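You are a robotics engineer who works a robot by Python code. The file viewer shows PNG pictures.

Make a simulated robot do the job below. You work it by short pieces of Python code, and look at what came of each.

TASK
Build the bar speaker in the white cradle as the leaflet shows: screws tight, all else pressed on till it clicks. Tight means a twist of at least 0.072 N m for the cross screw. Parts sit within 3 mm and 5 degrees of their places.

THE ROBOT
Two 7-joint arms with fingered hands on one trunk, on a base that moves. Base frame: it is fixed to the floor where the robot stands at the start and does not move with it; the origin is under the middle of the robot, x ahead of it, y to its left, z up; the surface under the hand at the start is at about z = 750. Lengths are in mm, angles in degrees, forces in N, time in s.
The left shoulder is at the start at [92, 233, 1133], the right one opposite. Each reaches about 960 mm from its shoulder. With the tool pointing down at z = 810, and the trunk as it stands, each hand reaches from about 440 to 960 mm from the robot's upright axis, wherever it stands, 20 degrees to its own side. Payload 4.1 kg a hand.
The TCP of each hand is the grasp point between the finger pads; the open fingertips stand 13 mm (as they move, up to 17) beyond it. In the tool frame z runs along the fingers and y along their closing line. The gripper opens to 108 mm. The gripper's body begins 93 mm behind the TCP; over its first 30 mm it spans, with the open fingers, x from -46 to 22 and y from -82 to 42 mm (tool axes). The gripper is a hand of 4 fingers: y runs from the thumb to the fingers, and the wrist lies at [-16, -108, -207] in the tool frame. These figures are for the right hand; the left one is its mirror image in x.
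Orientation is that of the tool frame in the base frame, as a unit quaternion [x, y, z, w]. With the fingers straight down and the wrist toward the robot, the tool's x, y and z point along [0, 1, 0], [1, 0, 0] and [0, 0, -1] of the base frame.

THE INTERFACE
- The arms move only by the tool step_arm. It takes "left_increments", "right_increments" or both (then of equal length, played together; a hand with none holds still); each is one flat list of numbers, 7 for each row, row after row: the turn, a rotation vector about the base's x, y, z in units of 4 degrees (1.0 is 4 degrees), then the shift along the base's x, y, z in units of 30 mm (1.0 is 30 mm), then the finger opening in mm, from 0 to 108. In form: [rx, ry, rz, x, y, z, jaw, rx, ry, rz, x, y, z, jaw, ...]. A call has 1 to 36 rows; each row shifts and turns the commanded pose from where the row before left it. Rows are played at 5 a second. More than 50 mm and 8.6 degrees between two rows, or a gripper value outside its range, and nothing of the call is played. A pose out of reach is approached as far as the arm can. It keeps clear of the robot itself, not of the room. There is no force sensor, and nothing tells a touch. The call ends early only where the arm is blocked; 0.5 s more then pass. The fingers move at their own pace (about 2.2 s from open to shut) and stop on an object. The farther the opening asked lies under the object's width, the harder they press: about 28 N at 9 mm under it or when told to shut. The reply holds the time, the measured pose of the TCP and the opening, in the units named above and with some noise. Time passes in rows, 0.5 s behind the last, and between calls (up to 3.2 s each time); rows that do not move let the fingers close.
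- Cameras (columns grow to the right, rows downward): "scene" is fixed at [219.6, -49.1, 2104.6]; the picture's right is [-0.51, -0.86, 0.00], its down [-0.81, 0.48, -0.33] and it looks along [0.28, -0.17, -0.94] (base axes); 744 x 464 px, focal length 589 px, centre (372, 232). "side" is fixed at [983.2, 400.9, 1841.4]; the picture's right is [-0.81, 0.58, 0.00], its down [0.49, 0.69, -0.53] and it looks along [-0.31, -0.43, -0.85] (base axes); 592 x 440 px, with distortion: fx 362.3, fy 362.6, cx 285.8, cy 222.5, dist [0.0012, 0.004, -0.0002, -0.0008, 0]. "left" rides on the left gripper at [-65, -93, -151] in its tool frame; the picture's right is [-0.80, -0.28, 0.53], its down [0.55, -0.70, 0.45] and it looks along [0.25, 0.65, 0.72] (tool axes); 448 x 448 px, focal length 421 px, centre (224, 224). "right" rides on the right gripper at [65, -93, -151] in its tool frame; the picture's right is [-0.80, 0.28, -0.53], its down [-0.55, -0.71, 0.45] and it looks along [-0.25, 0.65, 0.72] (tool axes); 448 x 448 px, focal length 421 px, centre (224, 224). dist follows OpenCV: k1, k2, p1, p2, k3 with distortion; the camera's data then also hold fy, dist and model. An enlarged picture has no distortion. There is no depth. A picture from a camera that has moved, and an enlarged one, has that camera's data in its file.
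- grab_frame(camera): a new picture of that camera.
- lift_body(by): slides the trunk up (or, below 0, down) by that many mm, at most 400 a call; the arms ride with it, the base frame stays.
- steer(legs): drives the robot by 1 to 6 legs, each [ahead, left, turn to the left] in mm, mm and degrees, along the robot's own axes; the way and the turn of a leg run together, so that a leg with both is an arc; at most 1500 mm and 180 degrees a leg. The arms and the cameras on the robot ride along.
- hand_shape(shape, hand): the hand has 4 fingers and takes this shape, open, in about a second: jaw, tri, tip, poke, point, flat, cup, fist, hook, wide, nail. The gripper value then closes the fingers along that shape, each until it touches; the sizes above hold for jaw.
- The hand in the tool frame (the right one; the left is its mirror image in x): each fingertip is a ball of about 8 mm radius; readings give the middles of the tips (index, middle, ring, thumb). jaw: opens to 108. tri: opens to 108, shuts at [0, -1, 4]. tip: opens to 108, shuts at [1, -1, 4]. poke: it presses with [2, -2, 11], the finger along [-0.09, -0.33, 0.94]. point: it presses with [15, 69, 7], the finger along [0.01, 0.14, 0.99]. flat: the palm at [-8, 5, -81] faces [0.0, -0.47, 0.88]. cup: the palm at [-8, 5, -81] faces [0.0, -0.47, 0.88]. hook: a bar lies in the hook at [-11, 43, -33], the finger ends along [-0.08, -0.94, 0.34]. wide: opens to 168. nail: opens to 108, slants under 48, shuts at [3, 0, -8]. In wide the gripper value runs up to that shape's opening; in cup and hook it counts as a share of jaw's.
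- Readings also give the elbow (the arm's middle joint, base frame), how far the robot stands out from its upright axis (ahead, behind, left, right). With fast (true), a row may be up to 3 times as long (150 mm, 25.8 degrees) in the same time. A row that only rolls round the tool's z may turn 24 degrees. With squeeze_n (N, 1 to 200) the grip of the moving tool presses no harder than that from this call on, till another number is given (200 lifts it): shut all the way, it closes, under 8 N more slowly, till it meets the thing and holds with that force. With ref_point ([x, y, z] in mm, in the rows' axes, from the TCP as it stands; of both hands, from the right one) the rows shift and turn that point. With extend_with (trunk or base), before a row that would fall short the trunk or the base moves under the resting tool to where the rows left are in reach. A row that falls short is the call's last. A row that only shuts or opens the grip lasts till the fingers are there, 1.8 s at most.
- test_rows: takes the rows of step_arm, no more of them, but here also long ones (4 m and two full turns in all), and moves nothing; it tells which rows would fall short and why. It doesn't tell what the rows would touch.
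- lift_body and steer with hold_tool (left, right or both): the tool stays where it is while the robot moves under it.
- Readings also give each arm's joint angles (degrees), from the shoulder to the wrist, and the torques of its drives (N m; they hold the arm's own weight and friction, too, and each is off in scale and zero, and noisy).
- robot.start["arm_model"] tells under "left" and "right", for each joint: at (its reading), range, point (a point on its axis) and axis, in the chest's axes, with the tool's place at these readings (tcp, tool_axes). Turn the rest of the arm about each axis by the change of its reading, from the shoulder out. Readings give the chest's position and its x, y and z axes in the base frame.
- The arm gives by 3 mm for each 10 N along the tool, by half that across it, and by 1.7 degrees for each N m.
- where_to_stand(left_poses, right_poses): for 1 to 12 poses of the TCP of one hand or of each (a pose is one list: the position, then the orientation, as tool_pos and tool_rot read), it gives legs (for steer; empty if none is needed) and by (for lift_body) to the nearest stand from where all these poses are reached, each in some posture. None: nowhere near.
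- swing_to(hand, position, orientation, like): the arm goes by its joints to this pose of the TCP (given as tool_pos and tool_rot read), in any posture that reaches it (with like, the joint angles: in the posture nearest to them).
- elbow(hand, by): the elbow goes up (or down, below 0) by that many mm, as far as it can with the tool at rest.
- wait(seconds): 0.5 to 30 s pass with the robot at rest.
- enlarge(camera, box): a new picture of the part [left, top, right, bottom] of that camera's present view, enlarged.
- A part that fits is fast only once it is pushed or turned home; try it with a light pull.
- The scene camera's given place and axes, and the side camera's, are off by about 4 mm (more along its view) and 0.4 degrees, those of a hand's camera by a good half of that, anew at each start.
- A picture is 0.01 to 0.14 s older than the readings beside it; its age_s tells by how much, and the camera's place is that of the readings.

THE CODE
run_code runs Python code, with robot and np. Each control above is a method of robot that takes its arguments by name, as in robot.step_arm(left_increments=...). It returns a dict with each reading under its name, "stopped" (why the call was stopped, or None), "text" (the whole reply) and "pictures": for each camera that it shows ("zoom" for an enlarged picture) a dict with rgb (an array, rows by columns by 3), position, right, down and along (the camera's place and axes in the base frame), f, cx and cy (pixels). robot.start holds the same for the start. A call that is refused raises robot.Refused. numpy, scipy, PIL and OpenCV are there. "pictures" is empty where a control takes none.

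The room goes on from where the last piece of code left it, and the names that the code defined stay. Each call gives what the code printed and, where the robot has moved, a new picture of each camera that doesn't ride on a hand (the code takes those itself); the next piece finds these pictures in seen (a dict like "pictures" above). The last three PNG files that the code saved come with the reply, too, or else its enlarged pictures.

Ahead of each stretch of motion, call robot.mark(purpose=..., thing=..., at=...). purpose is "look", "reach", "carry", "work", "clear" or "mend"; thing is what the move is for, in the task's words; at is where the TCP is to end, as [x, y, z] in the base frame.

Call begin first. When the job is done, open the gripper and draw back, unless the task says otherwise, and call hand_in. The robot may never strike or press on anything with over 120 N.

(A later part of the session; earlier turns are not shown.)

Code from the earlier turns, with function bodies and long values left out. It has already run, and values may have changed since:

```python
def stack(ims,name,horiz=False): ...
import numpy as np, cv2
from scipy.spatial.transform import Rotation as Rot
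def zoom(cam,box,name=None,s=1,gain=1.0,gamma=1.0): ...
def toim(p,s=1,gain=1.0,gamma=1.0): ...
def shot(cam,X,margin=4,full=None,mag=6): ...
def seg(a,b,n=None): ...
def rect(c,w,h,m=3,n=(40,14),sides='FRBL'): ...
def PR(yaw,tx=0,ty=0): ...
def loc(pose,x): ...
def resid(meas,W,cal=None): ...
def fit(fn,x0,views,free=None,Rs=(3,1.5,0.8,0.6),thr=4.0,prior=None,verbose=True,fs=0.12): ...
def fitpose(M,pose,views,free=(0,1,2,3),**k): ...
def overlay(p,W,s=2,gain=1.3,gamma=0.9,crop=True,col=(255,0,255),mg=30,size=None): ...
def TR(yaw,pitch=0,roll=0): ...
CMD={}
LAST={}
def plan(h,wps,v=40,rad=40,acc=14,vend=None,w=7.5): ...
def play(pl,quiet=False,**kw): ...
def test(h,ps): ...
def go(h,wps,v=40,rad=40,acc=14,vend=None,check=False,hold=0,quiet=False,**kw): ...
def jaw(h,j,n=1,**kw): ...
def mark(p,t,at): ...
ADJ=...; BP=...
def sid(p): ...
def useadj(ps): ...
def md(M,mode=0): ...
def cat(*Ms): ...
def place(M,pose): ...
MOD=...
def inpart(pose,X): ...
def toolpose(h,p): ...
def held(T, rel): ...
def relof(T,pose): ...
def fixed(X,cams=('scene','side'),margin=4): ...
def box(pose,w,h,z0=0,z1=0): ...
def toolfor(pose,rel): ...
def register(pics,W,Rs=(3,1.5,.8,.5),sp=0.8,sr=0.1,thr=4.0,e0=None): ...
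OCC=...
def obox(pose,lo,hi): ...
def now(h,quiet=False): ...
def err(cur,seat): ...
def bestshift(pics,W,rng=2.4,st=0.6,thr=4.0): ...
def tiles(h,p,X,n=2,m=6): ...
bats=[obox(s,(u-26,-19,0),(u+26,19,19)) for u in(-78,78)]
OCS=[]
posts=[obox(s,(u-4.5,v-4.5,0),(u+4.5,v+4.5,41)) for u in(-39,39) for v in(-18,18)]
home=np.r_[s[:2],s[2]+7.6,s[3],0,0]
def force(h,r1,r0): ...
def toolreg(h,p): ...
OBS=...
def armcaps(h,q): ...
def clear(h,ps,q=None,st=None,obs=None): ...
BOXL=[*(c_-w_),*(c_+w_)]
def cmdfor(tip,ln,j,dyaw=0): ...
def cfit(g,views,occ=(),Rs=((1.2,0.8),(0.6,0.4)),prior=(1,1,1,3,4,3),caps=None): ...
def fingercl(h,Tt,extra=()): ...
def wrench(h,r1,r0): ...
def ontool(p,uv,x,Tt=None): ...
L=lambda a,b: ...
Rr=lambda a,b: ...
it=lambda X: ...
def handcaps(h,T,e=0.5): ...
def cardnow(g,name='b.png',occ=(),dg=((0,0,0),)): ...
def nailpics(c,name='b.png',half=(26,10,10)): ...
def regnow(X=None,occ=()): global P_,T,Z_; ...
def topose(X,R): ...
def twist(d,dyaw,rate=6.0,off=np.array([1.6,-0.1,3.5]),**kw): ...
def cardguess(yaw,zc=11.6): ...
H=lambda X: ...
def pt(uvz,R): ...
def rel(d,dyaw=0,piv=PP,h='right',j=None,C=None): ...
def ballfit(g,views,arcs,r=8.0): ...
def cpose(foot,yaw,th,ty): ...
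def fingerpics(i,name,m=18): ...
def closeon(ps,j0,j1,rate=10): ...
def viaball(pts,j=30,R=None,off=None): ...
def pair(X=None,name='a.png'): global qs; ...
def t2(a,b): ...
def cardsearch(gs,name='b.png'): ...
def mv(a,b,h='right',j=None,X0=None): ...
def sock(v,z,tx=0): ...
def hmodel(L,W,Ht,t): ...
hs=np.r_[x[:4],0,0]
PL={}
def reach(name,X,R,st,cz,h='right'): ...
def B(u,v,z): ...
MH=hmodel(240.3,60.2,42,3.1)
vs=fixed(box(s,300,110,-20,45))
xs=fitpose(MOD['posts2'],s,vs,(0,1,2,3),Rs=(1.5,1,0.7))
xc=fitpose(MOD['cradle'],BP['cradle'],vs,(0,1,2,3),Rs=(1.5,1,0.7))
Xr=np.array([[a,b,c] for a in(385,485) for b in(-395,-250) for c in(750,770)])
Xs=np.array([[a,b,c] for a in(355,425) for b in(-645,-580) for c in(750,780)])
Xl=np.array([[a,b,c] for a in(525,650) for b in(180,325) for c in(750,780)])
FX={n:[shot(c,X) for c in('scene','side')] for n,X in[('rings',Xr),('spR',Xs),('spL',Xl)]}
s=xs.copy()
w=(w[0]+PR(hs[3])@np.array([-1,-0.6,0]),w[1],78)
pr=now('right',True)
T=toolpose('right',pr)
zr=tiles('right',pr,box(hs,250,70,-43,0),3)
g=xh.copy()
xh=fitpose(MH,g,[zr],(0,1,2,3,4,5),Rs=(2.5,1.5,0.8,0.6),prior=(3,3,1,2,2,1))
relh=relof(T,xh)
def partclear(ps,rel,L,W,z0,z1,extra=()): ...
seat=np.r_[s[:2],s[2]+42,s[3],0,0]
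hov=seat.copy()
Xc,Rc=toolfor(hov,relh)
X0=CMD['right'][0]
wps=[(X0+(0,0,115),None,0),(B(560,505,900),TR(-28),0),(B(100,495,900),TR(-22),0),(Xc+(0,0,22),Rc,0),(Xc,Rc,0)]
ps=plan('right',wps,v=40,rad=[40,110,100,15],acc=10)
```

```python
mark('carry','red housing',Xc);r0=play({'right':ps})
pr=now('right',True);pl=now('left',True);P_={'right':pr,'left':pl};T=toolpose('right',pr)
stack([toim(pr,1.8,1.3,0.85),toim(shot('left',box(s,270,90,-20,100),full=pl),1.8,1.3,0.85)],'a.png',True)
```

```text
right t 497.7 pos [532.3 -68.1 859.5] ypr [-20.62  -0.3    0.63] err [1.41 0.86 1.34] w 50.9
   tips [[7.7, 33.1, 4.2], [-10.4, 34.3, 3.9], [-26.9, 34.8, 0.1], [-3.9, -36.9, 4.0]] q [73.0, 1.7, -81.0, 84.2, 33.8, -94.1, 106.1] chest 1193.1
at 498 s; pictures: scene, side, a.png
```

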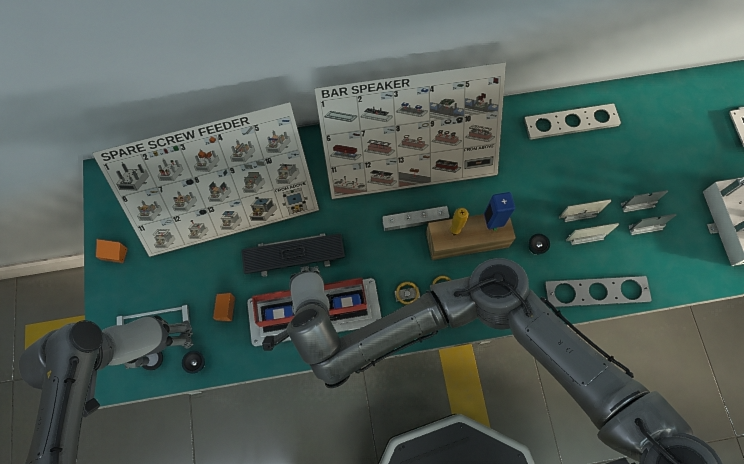

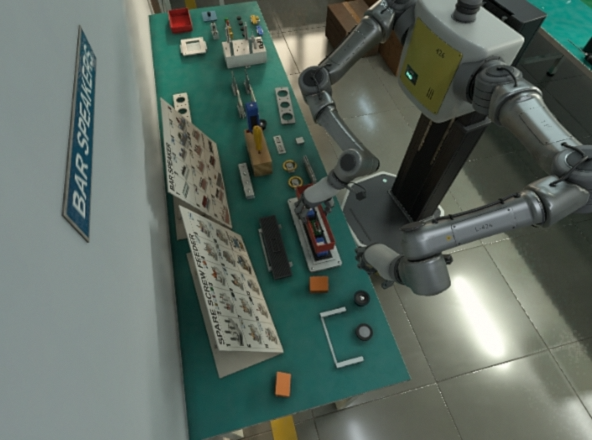

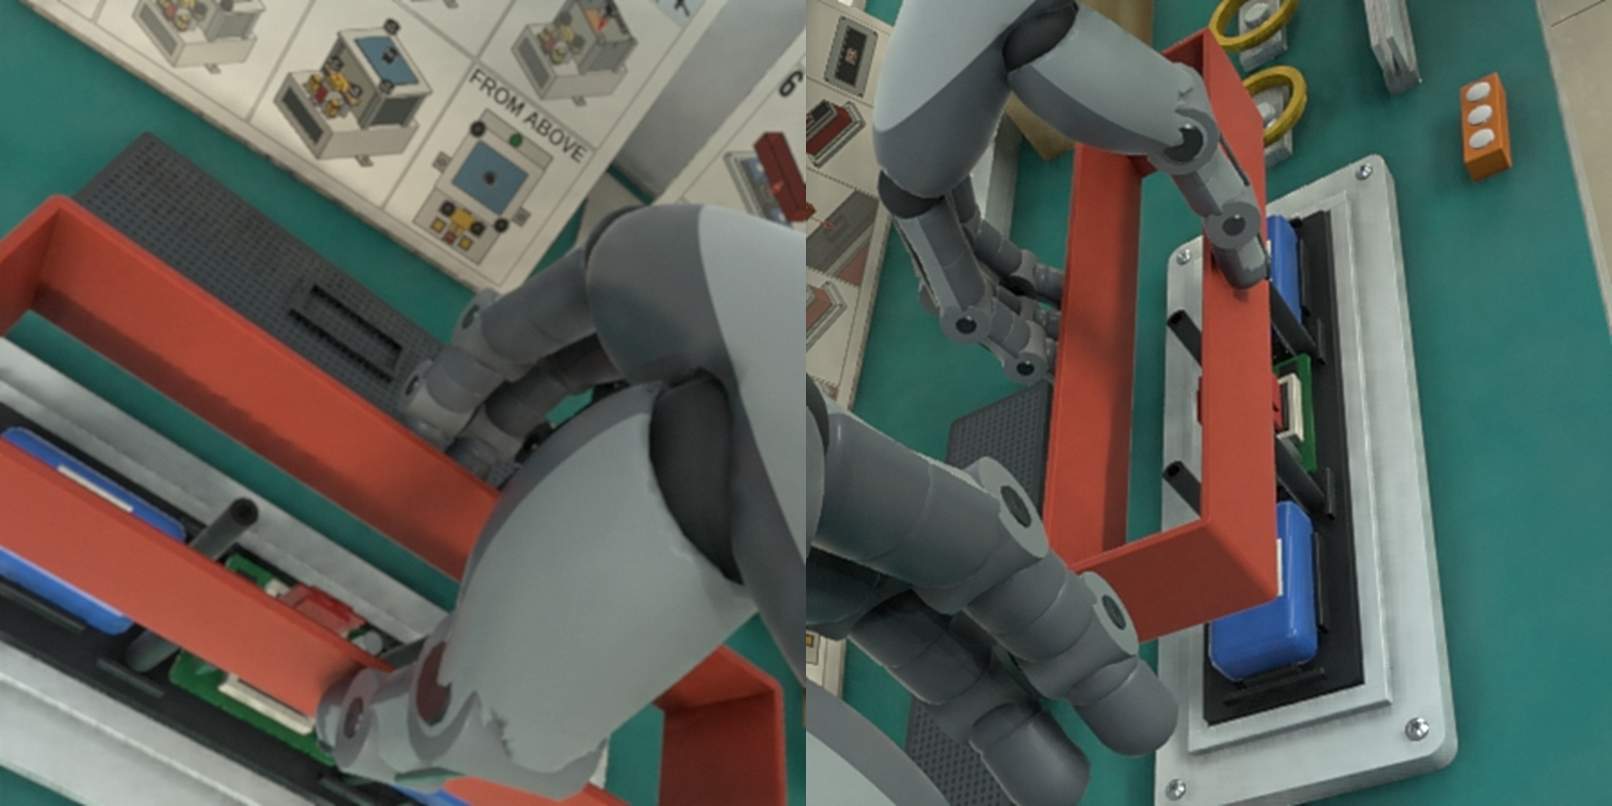

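```python
def hocc(x,e=0.5): return [obox(x,(-120+e,a*28.5-1.5+e,-42+e),(120-e,a*28.5+1.5-e,-e)) for a in(-1,1)]+[obox(x,(a*118.5-1.5+e,-30+e,-42+e),(a*118.5+1.5-e,30-e,-e)) for a in(-1,1)]
MH=cat(md(rect((0,0,0),240.2,60.2,4),0),md(rect((0,0,0),234,54,4),0),md(rect((0,0,-42),240.2,60.2,4),1),md(rect((0,0,-42),234,54,4),-1),*[seg((a*120.1,b*30.1,-4),(a*120.1,b*30.1,-38),6) for a,b in((-1,-1),(1,-1),(-1,1))])
CR=np.array(BP['cradle'])
def armocc(h='right'):
    return [(a,b,r) for a,b,r in armcaps(h,np.array(LAST[h+'_joint angles'],float))[:5]]
def regcr(pics,occ,W=None,rng=3.6,sp=1.5):
    W=place(MOD['cradle'],CR) if W is None else W;OCC[:]=list(occ)+[obox(s,(-120,-30,-8),(120,30,0))]
    e=register(pics,W,e0=bestshift(pics,W,rng=rng,st=0.6),Rs=(1.0,0.6,0.4),sp=sp);ADJ[sid(pics[0])]=e;useadj(pics);OCC[:]=[];return e
def views(g,L=250,W=70,z0=-45,z1=5,occ=(),right=True,h='right'):
    global P_,T,Z_
    pr=now('right',True);pl=now('left',True);P_={'right':pr,'left':pl};T=toolpose(h,P_[h])
    X=np.vstack([box(g,L,W,z0,z1),box(CR,305,115,-16,0)])
    zl=tiles('left',pl,X,3);zr=tiles('right',pr,X,3);OCS[:]=handcaps(h,T,1)
    regcr(zl+[pl],occ)
    if right:regcr(zr+[pr],occ)
    T=toolreg(h,P_[h]);Z_={'left':zl,'right':zr,'fixed':fixed(box(g,L,W,z0,z1))};OCS[:]=[]
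def fitall(M,g,occf,cams=('left','right','scene','side'),free=range(6),Rs=((2.5,1.5),(1,0.6)),prior=(3,3,3,3,3,3),name='a.png',h='right',show=('left','right')):
    vv={'left':Z_['left'],'right':Z_['right'],'scene':Z_['fixed'][0],'side':Z_['fixed'][1]};x=np.array(g,float)
    for R in Rs:
        OCC[:]=occf(x);OCS[:]=handcaps(h,T,1)+armocc(h)[1:4]
        x,ms=fit(lambda x,i:place(M,x),x,[vv[c] for c in cams],free,Rs=R,prior=prior,verbose=False)
    W=place(M,x);print([(c,int((np.abs(resid([q for q in m],W))<0.3).sum()),round(float(np.median(np.abs(resid(m,W)))),2) if len(m) else 0) for c,m in zip(cams,ms)])
    if name:
        ims=[]
        for c in show:
            q=shot(c,W[:,:3],full=P_.get(c));useadj([q]);ims.append(overlay(q,W,s=1.8 if c in P_ else 1.3,crop=False,gain=1.4))
        stack(ims,name,True)
    OCC[:]=[];OCS[:]=[];return x
g=held(T,relh);views(g,occ=hocc(g)+bats);g=held(T,relh);print('from grip',err(g,seat))
xh=fitall(MH,g,hocc);print(err(xh,seat))
x2=fitall(MH,xh,hocc,('left','scene','side'),name=None);print(err(x2,seat))
```

```text
reg [ 0.11  0.01 -0.06  0.58 -0.37 -1.37] 193 / 198
reg [ 0.02 -0.01 -0.    0.68 -0.28  0.72] 83 / 83
from grip [-0.4   1.33 56.06  0.37 -0.1   0.48]
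[('left', 154, 0.14), ('right', 85, 0.06), ('scene', 135, 0.05), ('side', 144, 0.21)]
[ 0.12  1.11 55.7   0.2   0.18  0.3 ]
[('left', 153, 0.14), ('scene', 135, 0.05), ('side', 149, 0.19)]
[ 0.14  1.11 55.7   0.2   0.23  0.29]
at 498 s; pictures: a.png
```

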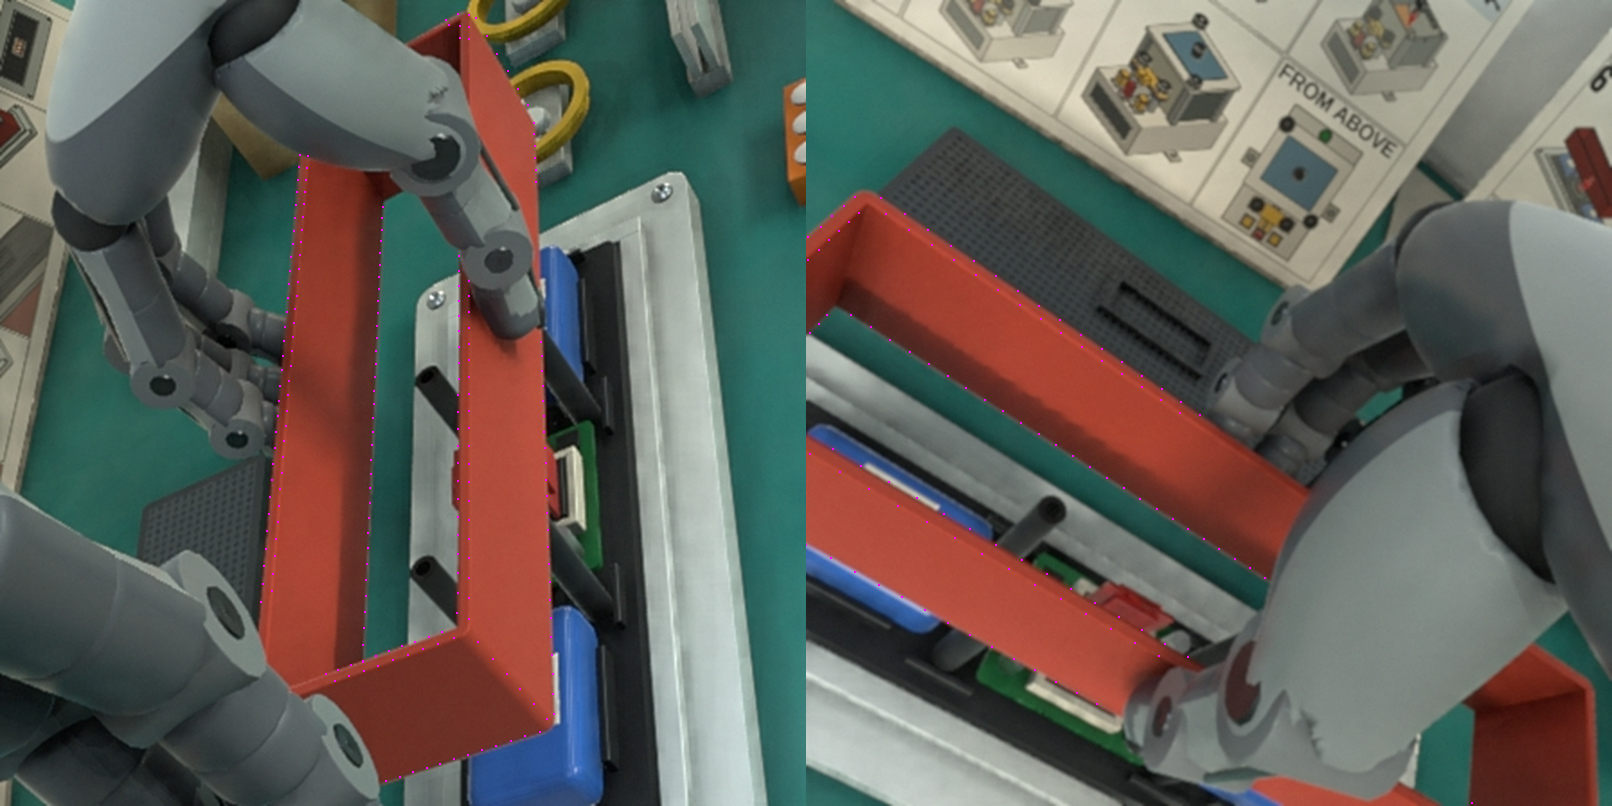

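```python
def up(p,z): q=np.array(p,float);q[2]+=z;return q
relh=relof(T,xh);wps=[mv(xh,up(seat,46)),mv(xh,up(seat,7))];ps=plan('right',wps,v=12,rad=3,acc=5,w=20);print(len(ps));mark('carry','red housing',wps[-1][0]);r0=play({'right':ps})
T=toolpose('right',now('right',True));g=up(seat,7);views(g,occ=hocc(g)+bats)
xh=fitall(MH,held(T,relh),hocc);print(err(xh,seat),'from grip',err(held(T,relh),seat))
```

```text
6
right t 499.4 pos [531.7 -68.1 811.5] ypr [-21.03  -0.09  -0.06] err [1.82 0.39 2.09] w 51.2
   tips [[7.7, 33.1, 4.2], [-10.4, 34.3, 3.9], [-26.9, 34.8, 0.1], [-3.9, -36.9, 4.0]] q [70.4, -0.3, -84.7, 79.4, 31.9, -90.2, 107.2] chest 1191.8
reg [ 0.06  0.01 -0.08  0.57  0.35 -0.83] 147 / 147
reg [-0.02 -0.    0.03 -1.08 -0.23 -0.08] 36 / 36
[('left', 170, 0.14), ('right', 79, 0.21), ('scene', 121, 0.15), ('side', 82, 0.34)]
[-0.68 -0.3   8.94 -0.24 -0.44  0.03] from grip [-0.31 -0.69  9.39 -0.3   0.05 -0.31]
at 499 s; pictures: scene, side, a.png
```

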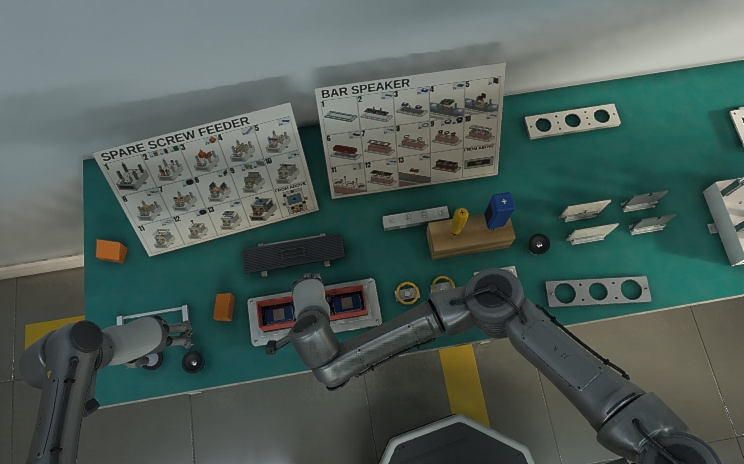

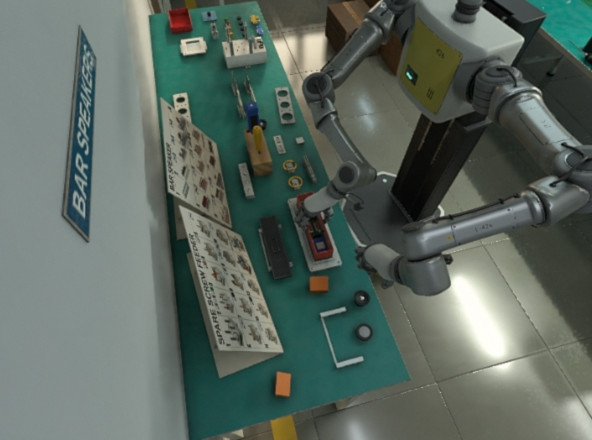

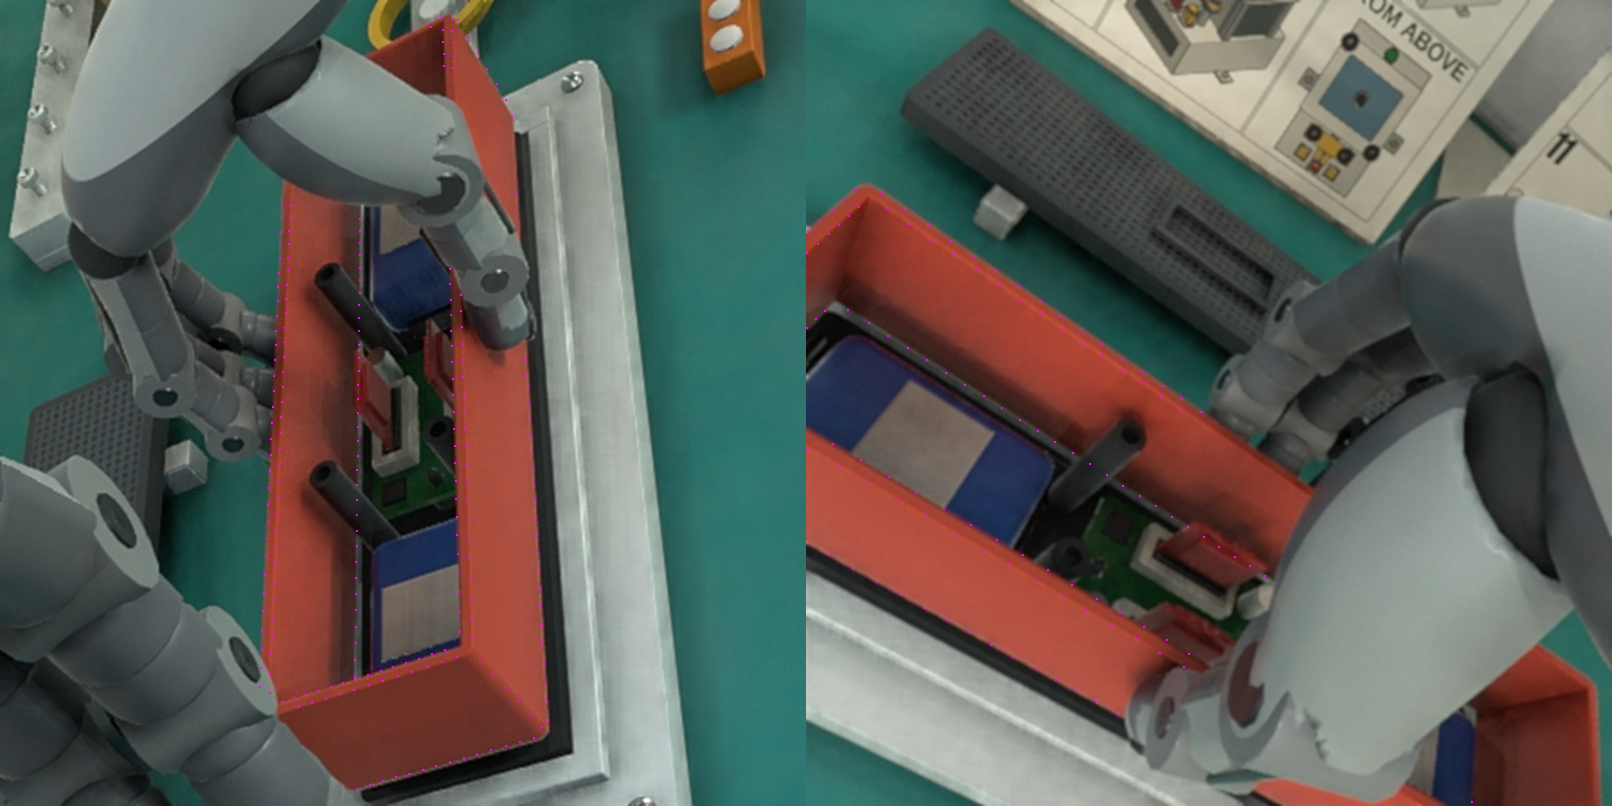

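```python
g=xh.copy();g[4:6]=(-0.2,-0.1);wps=[mv(g,up(seat,6)),mv(g,up(seat,0.5))];ps=plan('right',wps,v=1.8,rad=1,acc=3,w=20);print(len(ps));mark('carry','red housing',wps[-1][0]);r=play({'right':ps});print('F',force('right',r,r0))
g=up(seat,1.5);views(g,occ=hocc(g)+bats)
xh=fitall(MH,held(T,relh),hocc);print(err(xh,seat),'from grip',err(held(T,relh),seat))
```

```text
5
right t 500.9 pos [532.1 -68.7 802.9] ypr [-20.62  -0.67   0.37] err [2.18 0.52 1.91] w 51.0
   tips [[7.7, 33.1, 4.2], [-10.4, 34.3, 3.9], [-26.9, 34.8, 0.1], [-3.9, -36.9, 4.0]] q [69.6, -0.1, -85.5, 79.2, 30.7, -89.1, 107.4] chest 1191.9
F [-0.02  0.5  -3.14]
reg [ 0.05  0.03 -0.08  0.44  0.43 -0.5 ] 138 / 139
reg [-0.    0.01  0.03 -0.46  0.18  0.68] 33 / 33
[('left', 153, 0.1), ('right', 78, 0.14), ('scene', 131, 0.14), ('side', 93, 0.32)]
[ 0.45  0.3   0.92  0.13 -0.28  0.03] from grip [ 0.63 -0.01  1.16  0.16  0.51  0.  ]
at 501 s; pictures: scene, side, a.png
```

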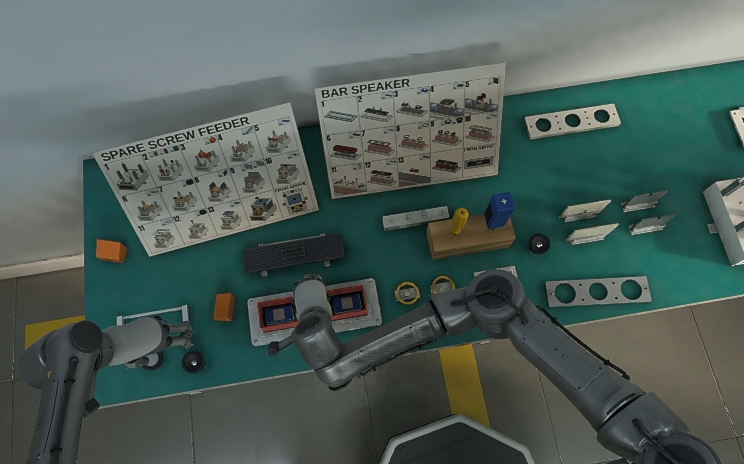

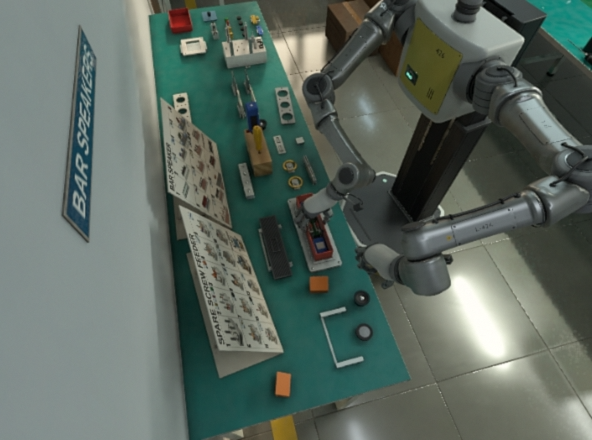

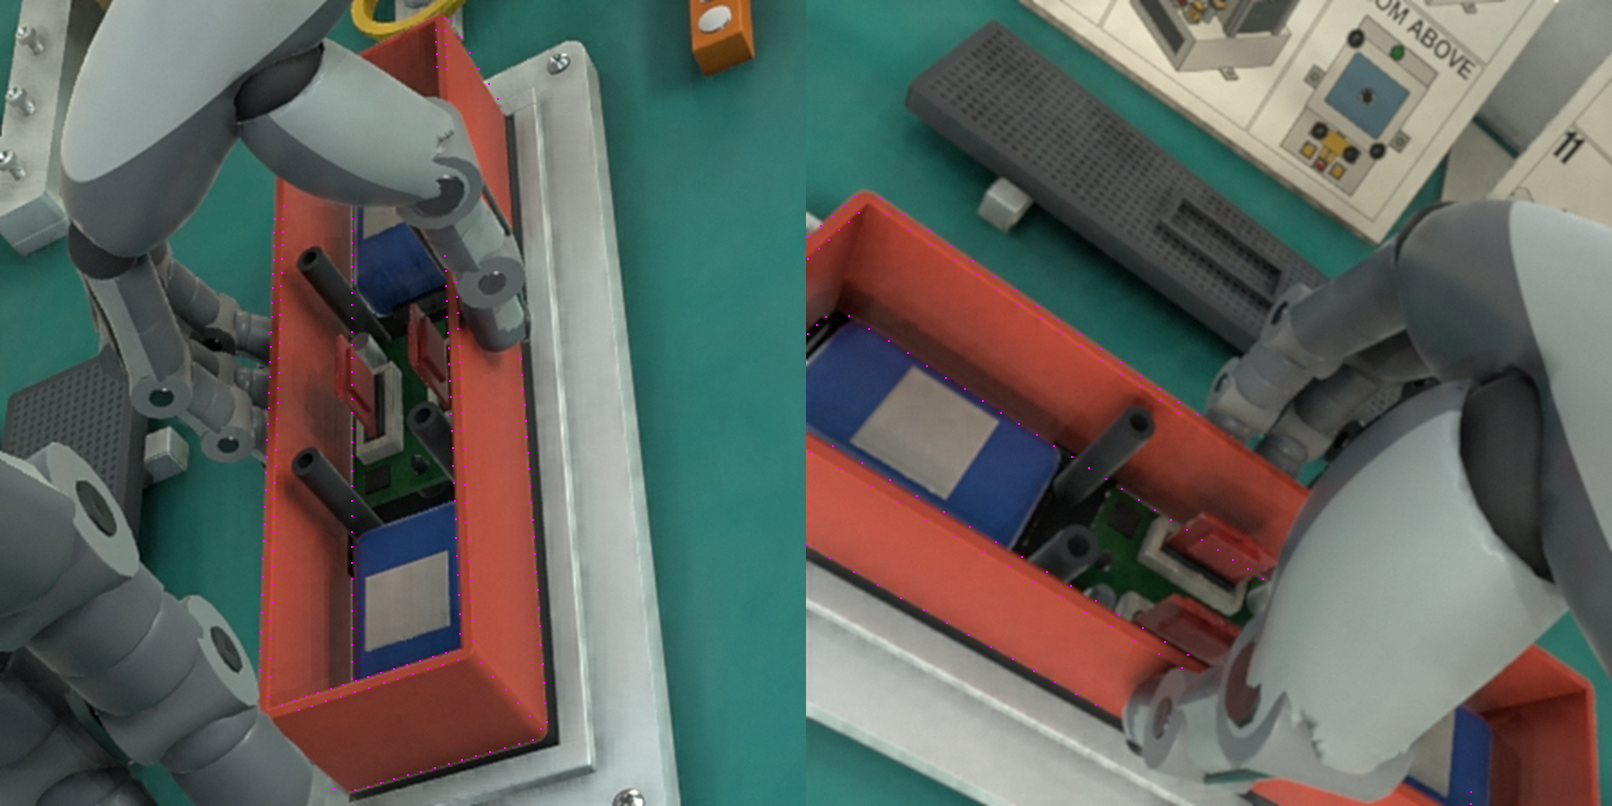

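```python
w=rel((0,0,-4.5));mark('work','red housing',w[0]);r=go('right',[w],v=1.5,acc=2);print('F',force('right',r,r0))
g=up(seat,0.5);views(g,occ=hocc(g)+bats)
xh=fitall(MH,g,hocc,Rs=((1.5,1),(0.8,0.5)));print(err(xh,seat),'from grip',err(held(T,relh),seat))
```

```text
right t 502.2 pos [532.1 -68.4 802.5] ypr [-20.62  -0.67   0.37] err [2.18 0.82 6.01] w 51.7
   tips [[7.7, 33.1, 4.2], [-10.4, 34.3, 3.9], [-26.9, 34.8, 0.1], [-3.9, -36.9, 4.0]] q [69.4, -0.3, -85.5, 78.9, 30.5, -88.9, 107.3] chest 1192.3
F [ -0.6    0.89 -12.98]
reg [ 0.05  0.03 -0.08  0.52  0.41 -0.47] 142 / 142
reg [-0.    0.02  0.04 -1.25  0.48  0.13] 33 / 33
[('left', 160, 0.1), ('right', 74, 0.09), ('scene', 130, 0.13), ('side', 95, 0.3)]
[ 0.35  0.24  0.82  0.12 -0.44  0.01] from grip [ 0.88 -0.23  0.41  0.2   0.59  0.04]
at 502 s; pictures: scene, side, a.png
```

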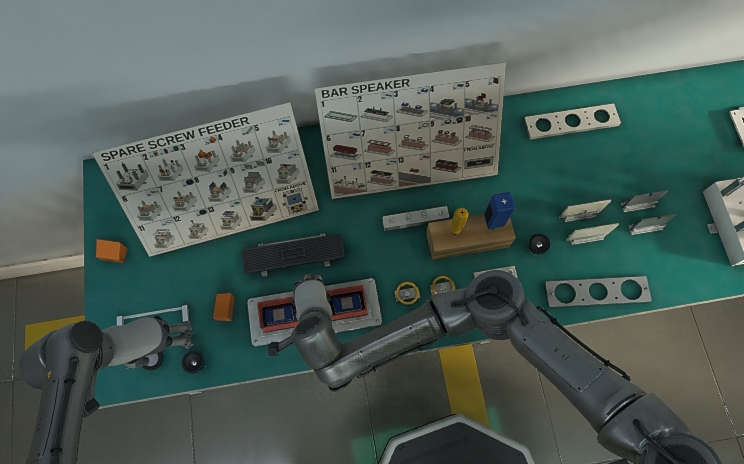

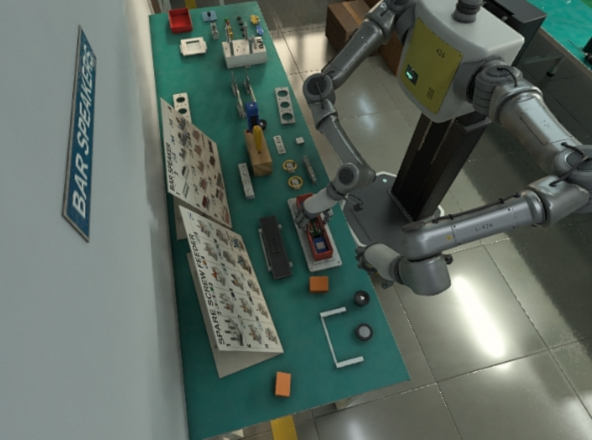

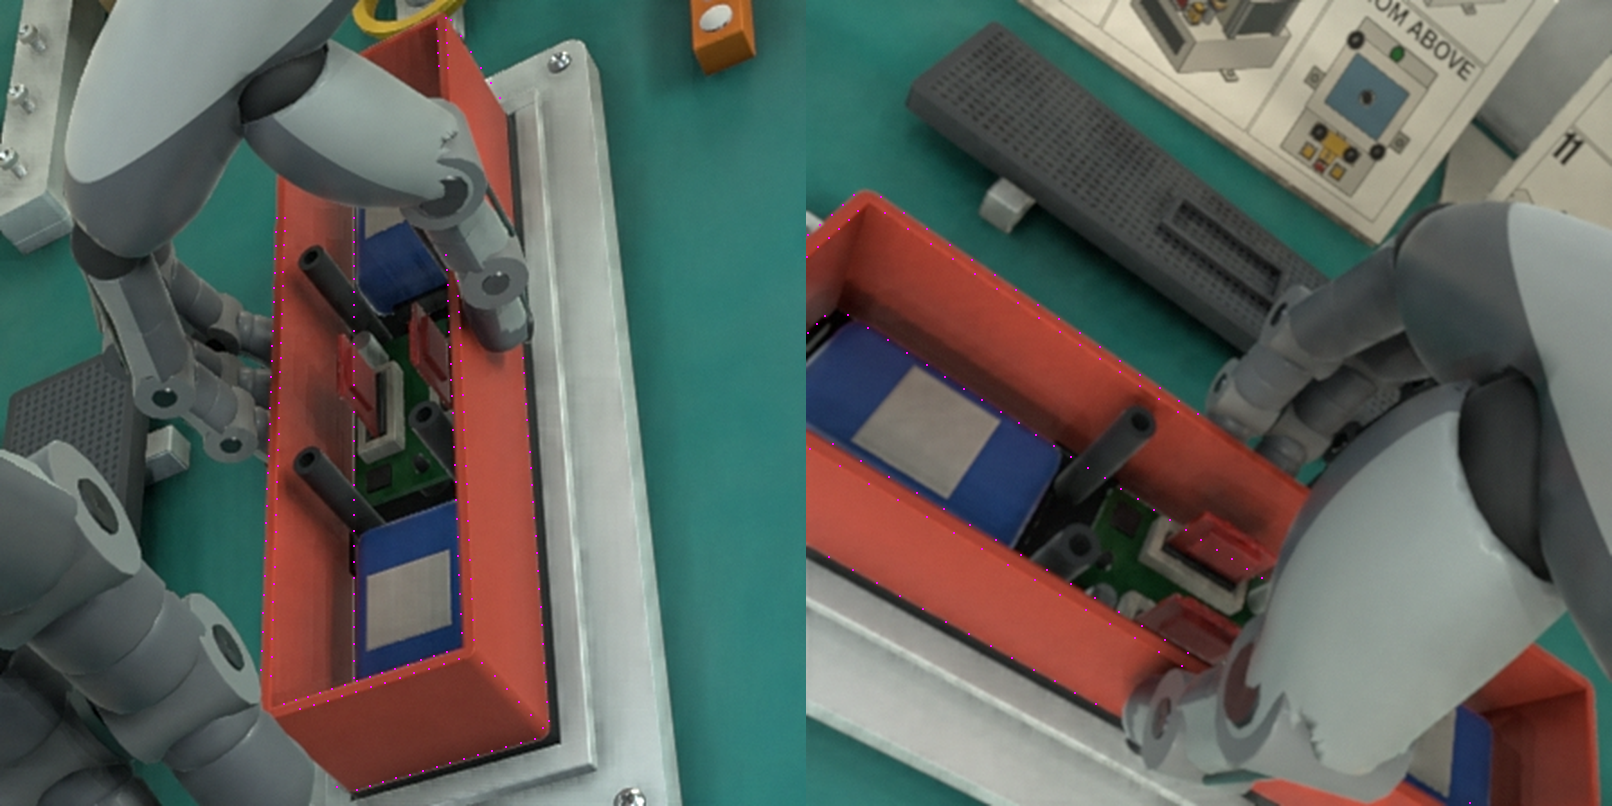

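```python
def seam(name='a.png',z=0,pts=((-116,-28),(-60,-30))):
    ims=[]
    for c,(u,v) in zip(('left','right'),pts):
        q=shot(c,loc(s,np.array([(u-6,v-6,z-4),(u+6,v+6,z+4)])),full=P_[c]);useadj([q]);ims.append(toim(q,1.8,2.2,0.7))
    stack(ims,name,True)
seam()
```

```text
at 502 s; pictures: a.png
```

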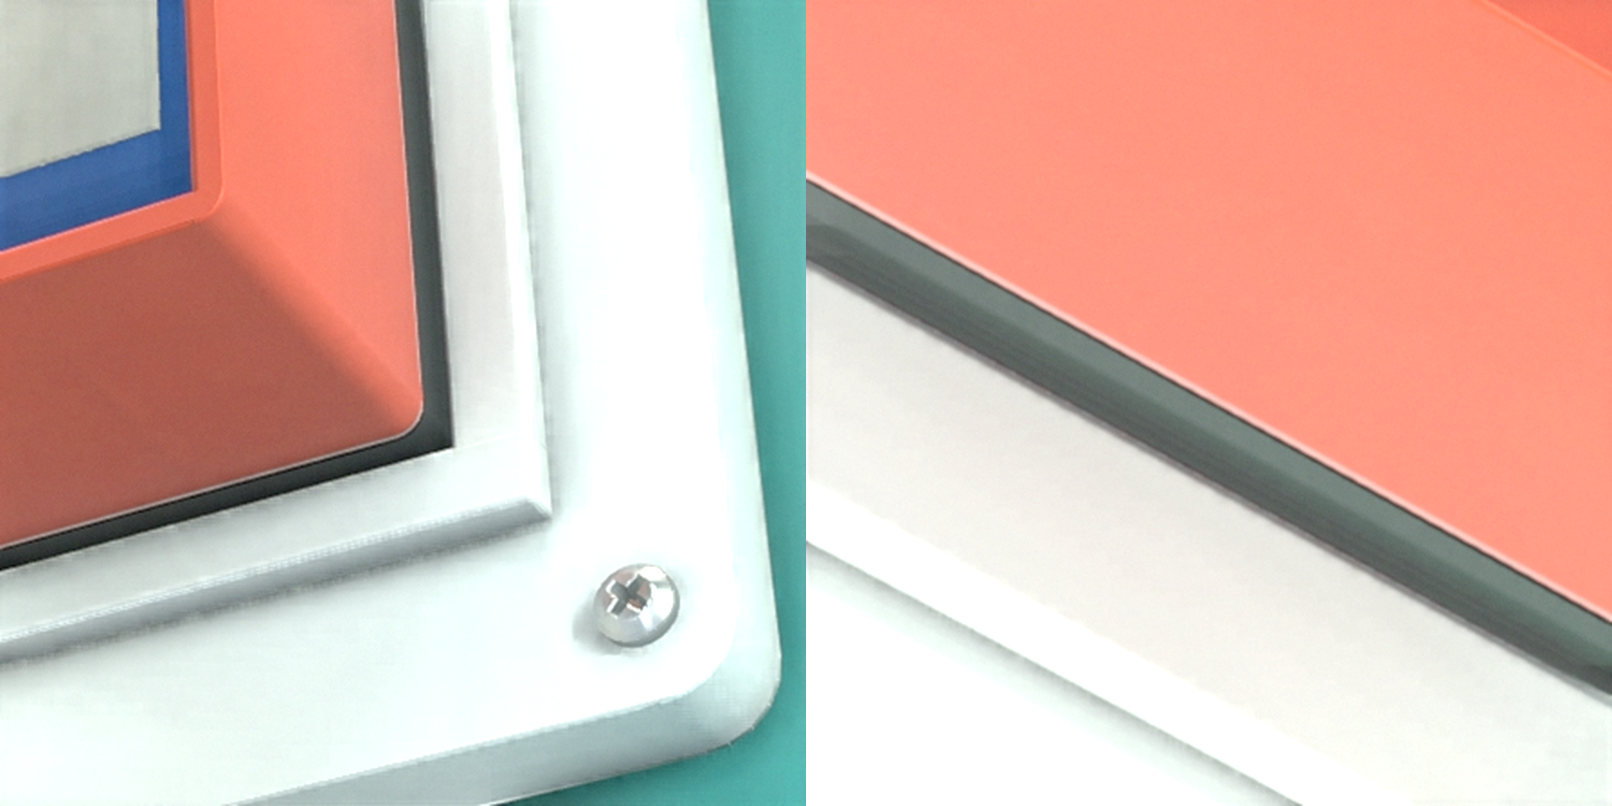

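```python
w=rel((0,0,-5.5));mark('work','red housing',w[0]);r=go('right',[w],v=2,acc=2,squeeze_n=28);print('F',force('right',r,r0))
g=up(seat,0.5);views(g,occ=hocc(g)+bats)
xh=fitall(MH,g,hocc,Rs=((1.5,1),(0.8,0.5)),name=None);print(err(xh,seat),'from grip',err(held(T,relh),seat));seam()
```

```text
right t 503.5 pos [531.4 -68.8 801.3] ypr [-20.87  -0.77   0.31] err [ 1.48  0.42 10.31] w 49.9
   tips [[8.9, 32.7, 4.3], [-10.1, 32.7, 4.2], [-26.7, 33.3, -0.4], [-3.9, -36.9, 4.0]] q [69.3, -0.6, -85.5, 78.1, 30.5, -88.6, 107.1] chest 1192.0
F [ -4.38   4.62 -25.4 ]
reg [ 0.04  0.03 -0.03  0.47  0.67 -0.63] 136 / 136
reg [ 0.    0.02  0.03  0.09 -0.04  1.35] 33 / 33
[('left', 153, 0.1), ('right', 69, 0.14), ('scene', 135, 0.12), ('side', 104, 0.27)]
[ 0.26  0.39  0.7   0.15 -0.47  0.02] from grip [-0.46  0.17 -0.6   0.07  0.55  0.18]
at 503 s; pictures: scene, side, a.png
```

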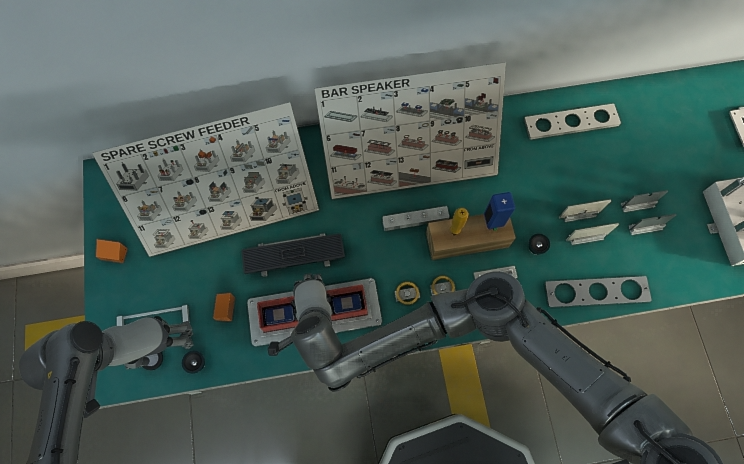

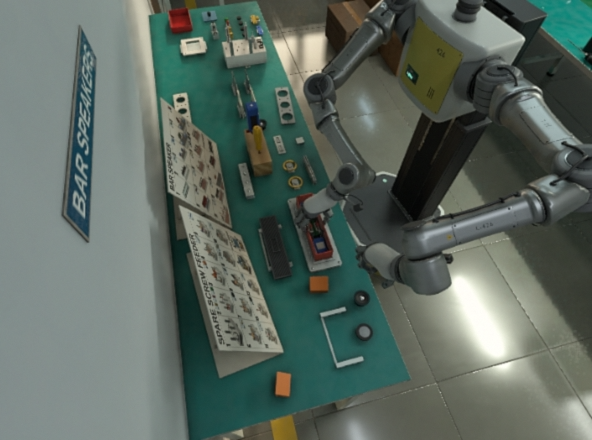

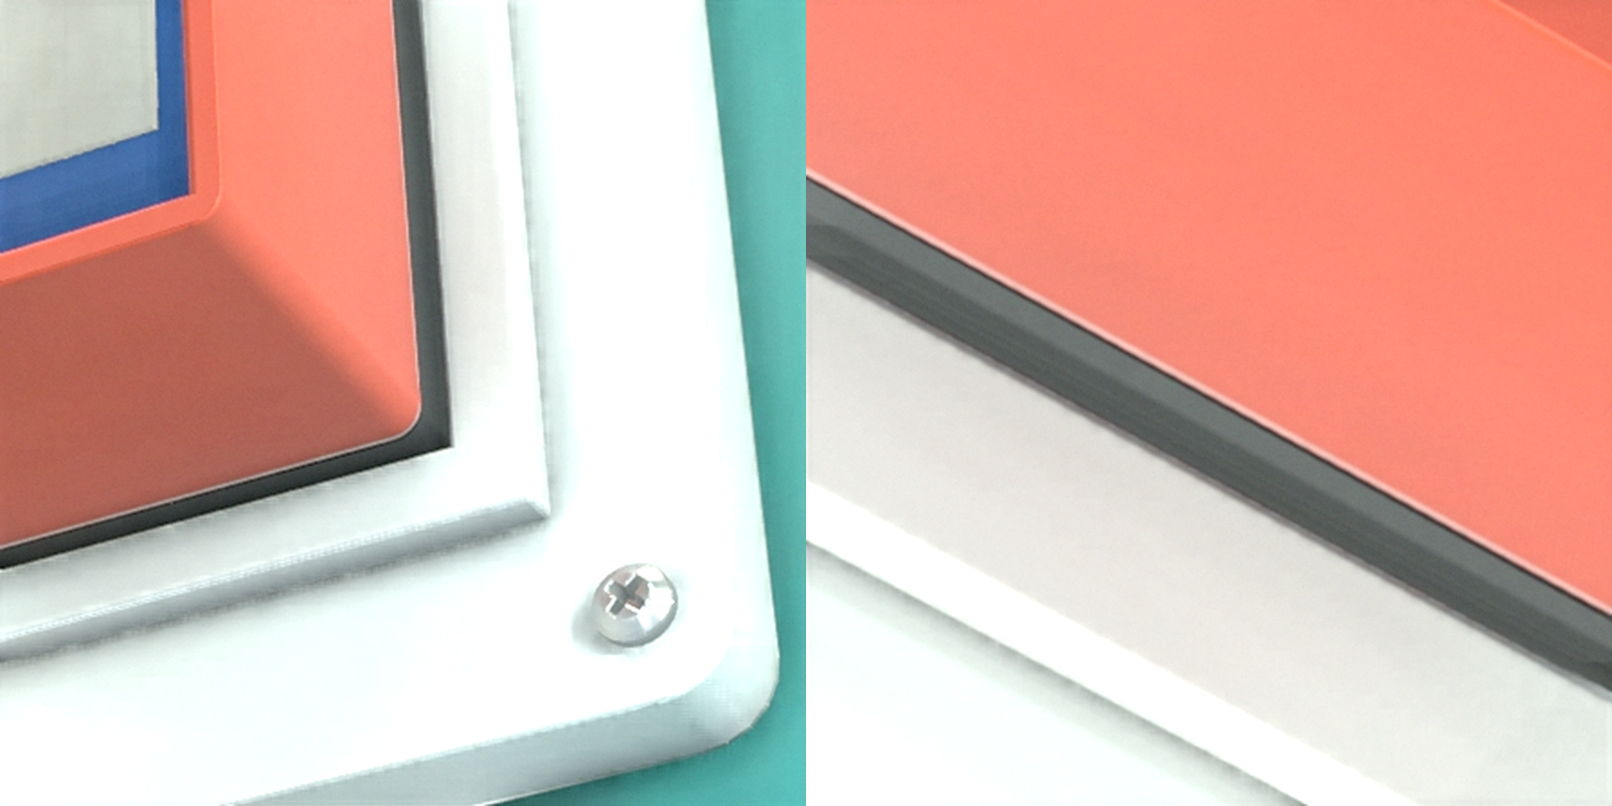

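```python
BOXR=[20,190,260,430]
za=zoom('right',BOXR);zl0=zoom('left',BOXL)
w=rel((0,0,13.5));mark('work','red housing',w[0]);r=go('right',[w],v=3,acc=2,vend=1,squeeze_n=12);print('F',force('right',r,r0))
zb=zoom('right',BOXR)
g=up(seat,2);views(g,occ=hocc(g)+bats)
xh=fitall(MH,g,hocc,Rs=((2,1.2),(0.8,0.5)),name=None);print('housing',err(xh,seat))
xq2=fitall(MOD['posts2'],s,lambda x:hocc(xh)+bats+posts,cams=('left','right','scene'),free=(0,1,2),Rs=((2.5,1.5),(0.8,0.5)),name='b.png');print('plate',err(xq2,s))
stack([toim(z,1.8,1.6,0.8) for z in(za,zb)],'a.png',True)
```

```text
right t 505.2 pos [530.7 -68.8 805.8] ypr [-20.62  -0.45   0.25] err [0.78 0.42 1.31] w 53.4
   tips [[8.9, 32.7, 4.3], [-8.4, 33.8, 4.3], [-26.6, 34.3, -0.5], [-3.9, -36.9, 4.0]] q [69.4, -0.2, -85.0, 79.4, 30.5, -89.7, 107.1] chest 1192.4
F [-0.38 -0.36  0.37]
reg [-0.    0.06  0.02 -0.57  0.39  0.62] 142 / 142
reg [ 0.   -0.01 -0.01 -0.13  0.04 -0.08] 33 / 33
[('left', 154, 0.12), ('right', 74, 0.08), ('scene', 137, 0.13), ('side', 80, 0.36)]
housing [ 0.66 -0.24  2.8   0.53 -0.09  0.77]
[('left', 110, 0.1), ('right', 75, 0.09), ('scene', 0, 0)]
plate [ 0.66  0.26 -0.17  0.    0.    0.  ]
at 505 s; pictures: scene, side, b.png, a.png
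```

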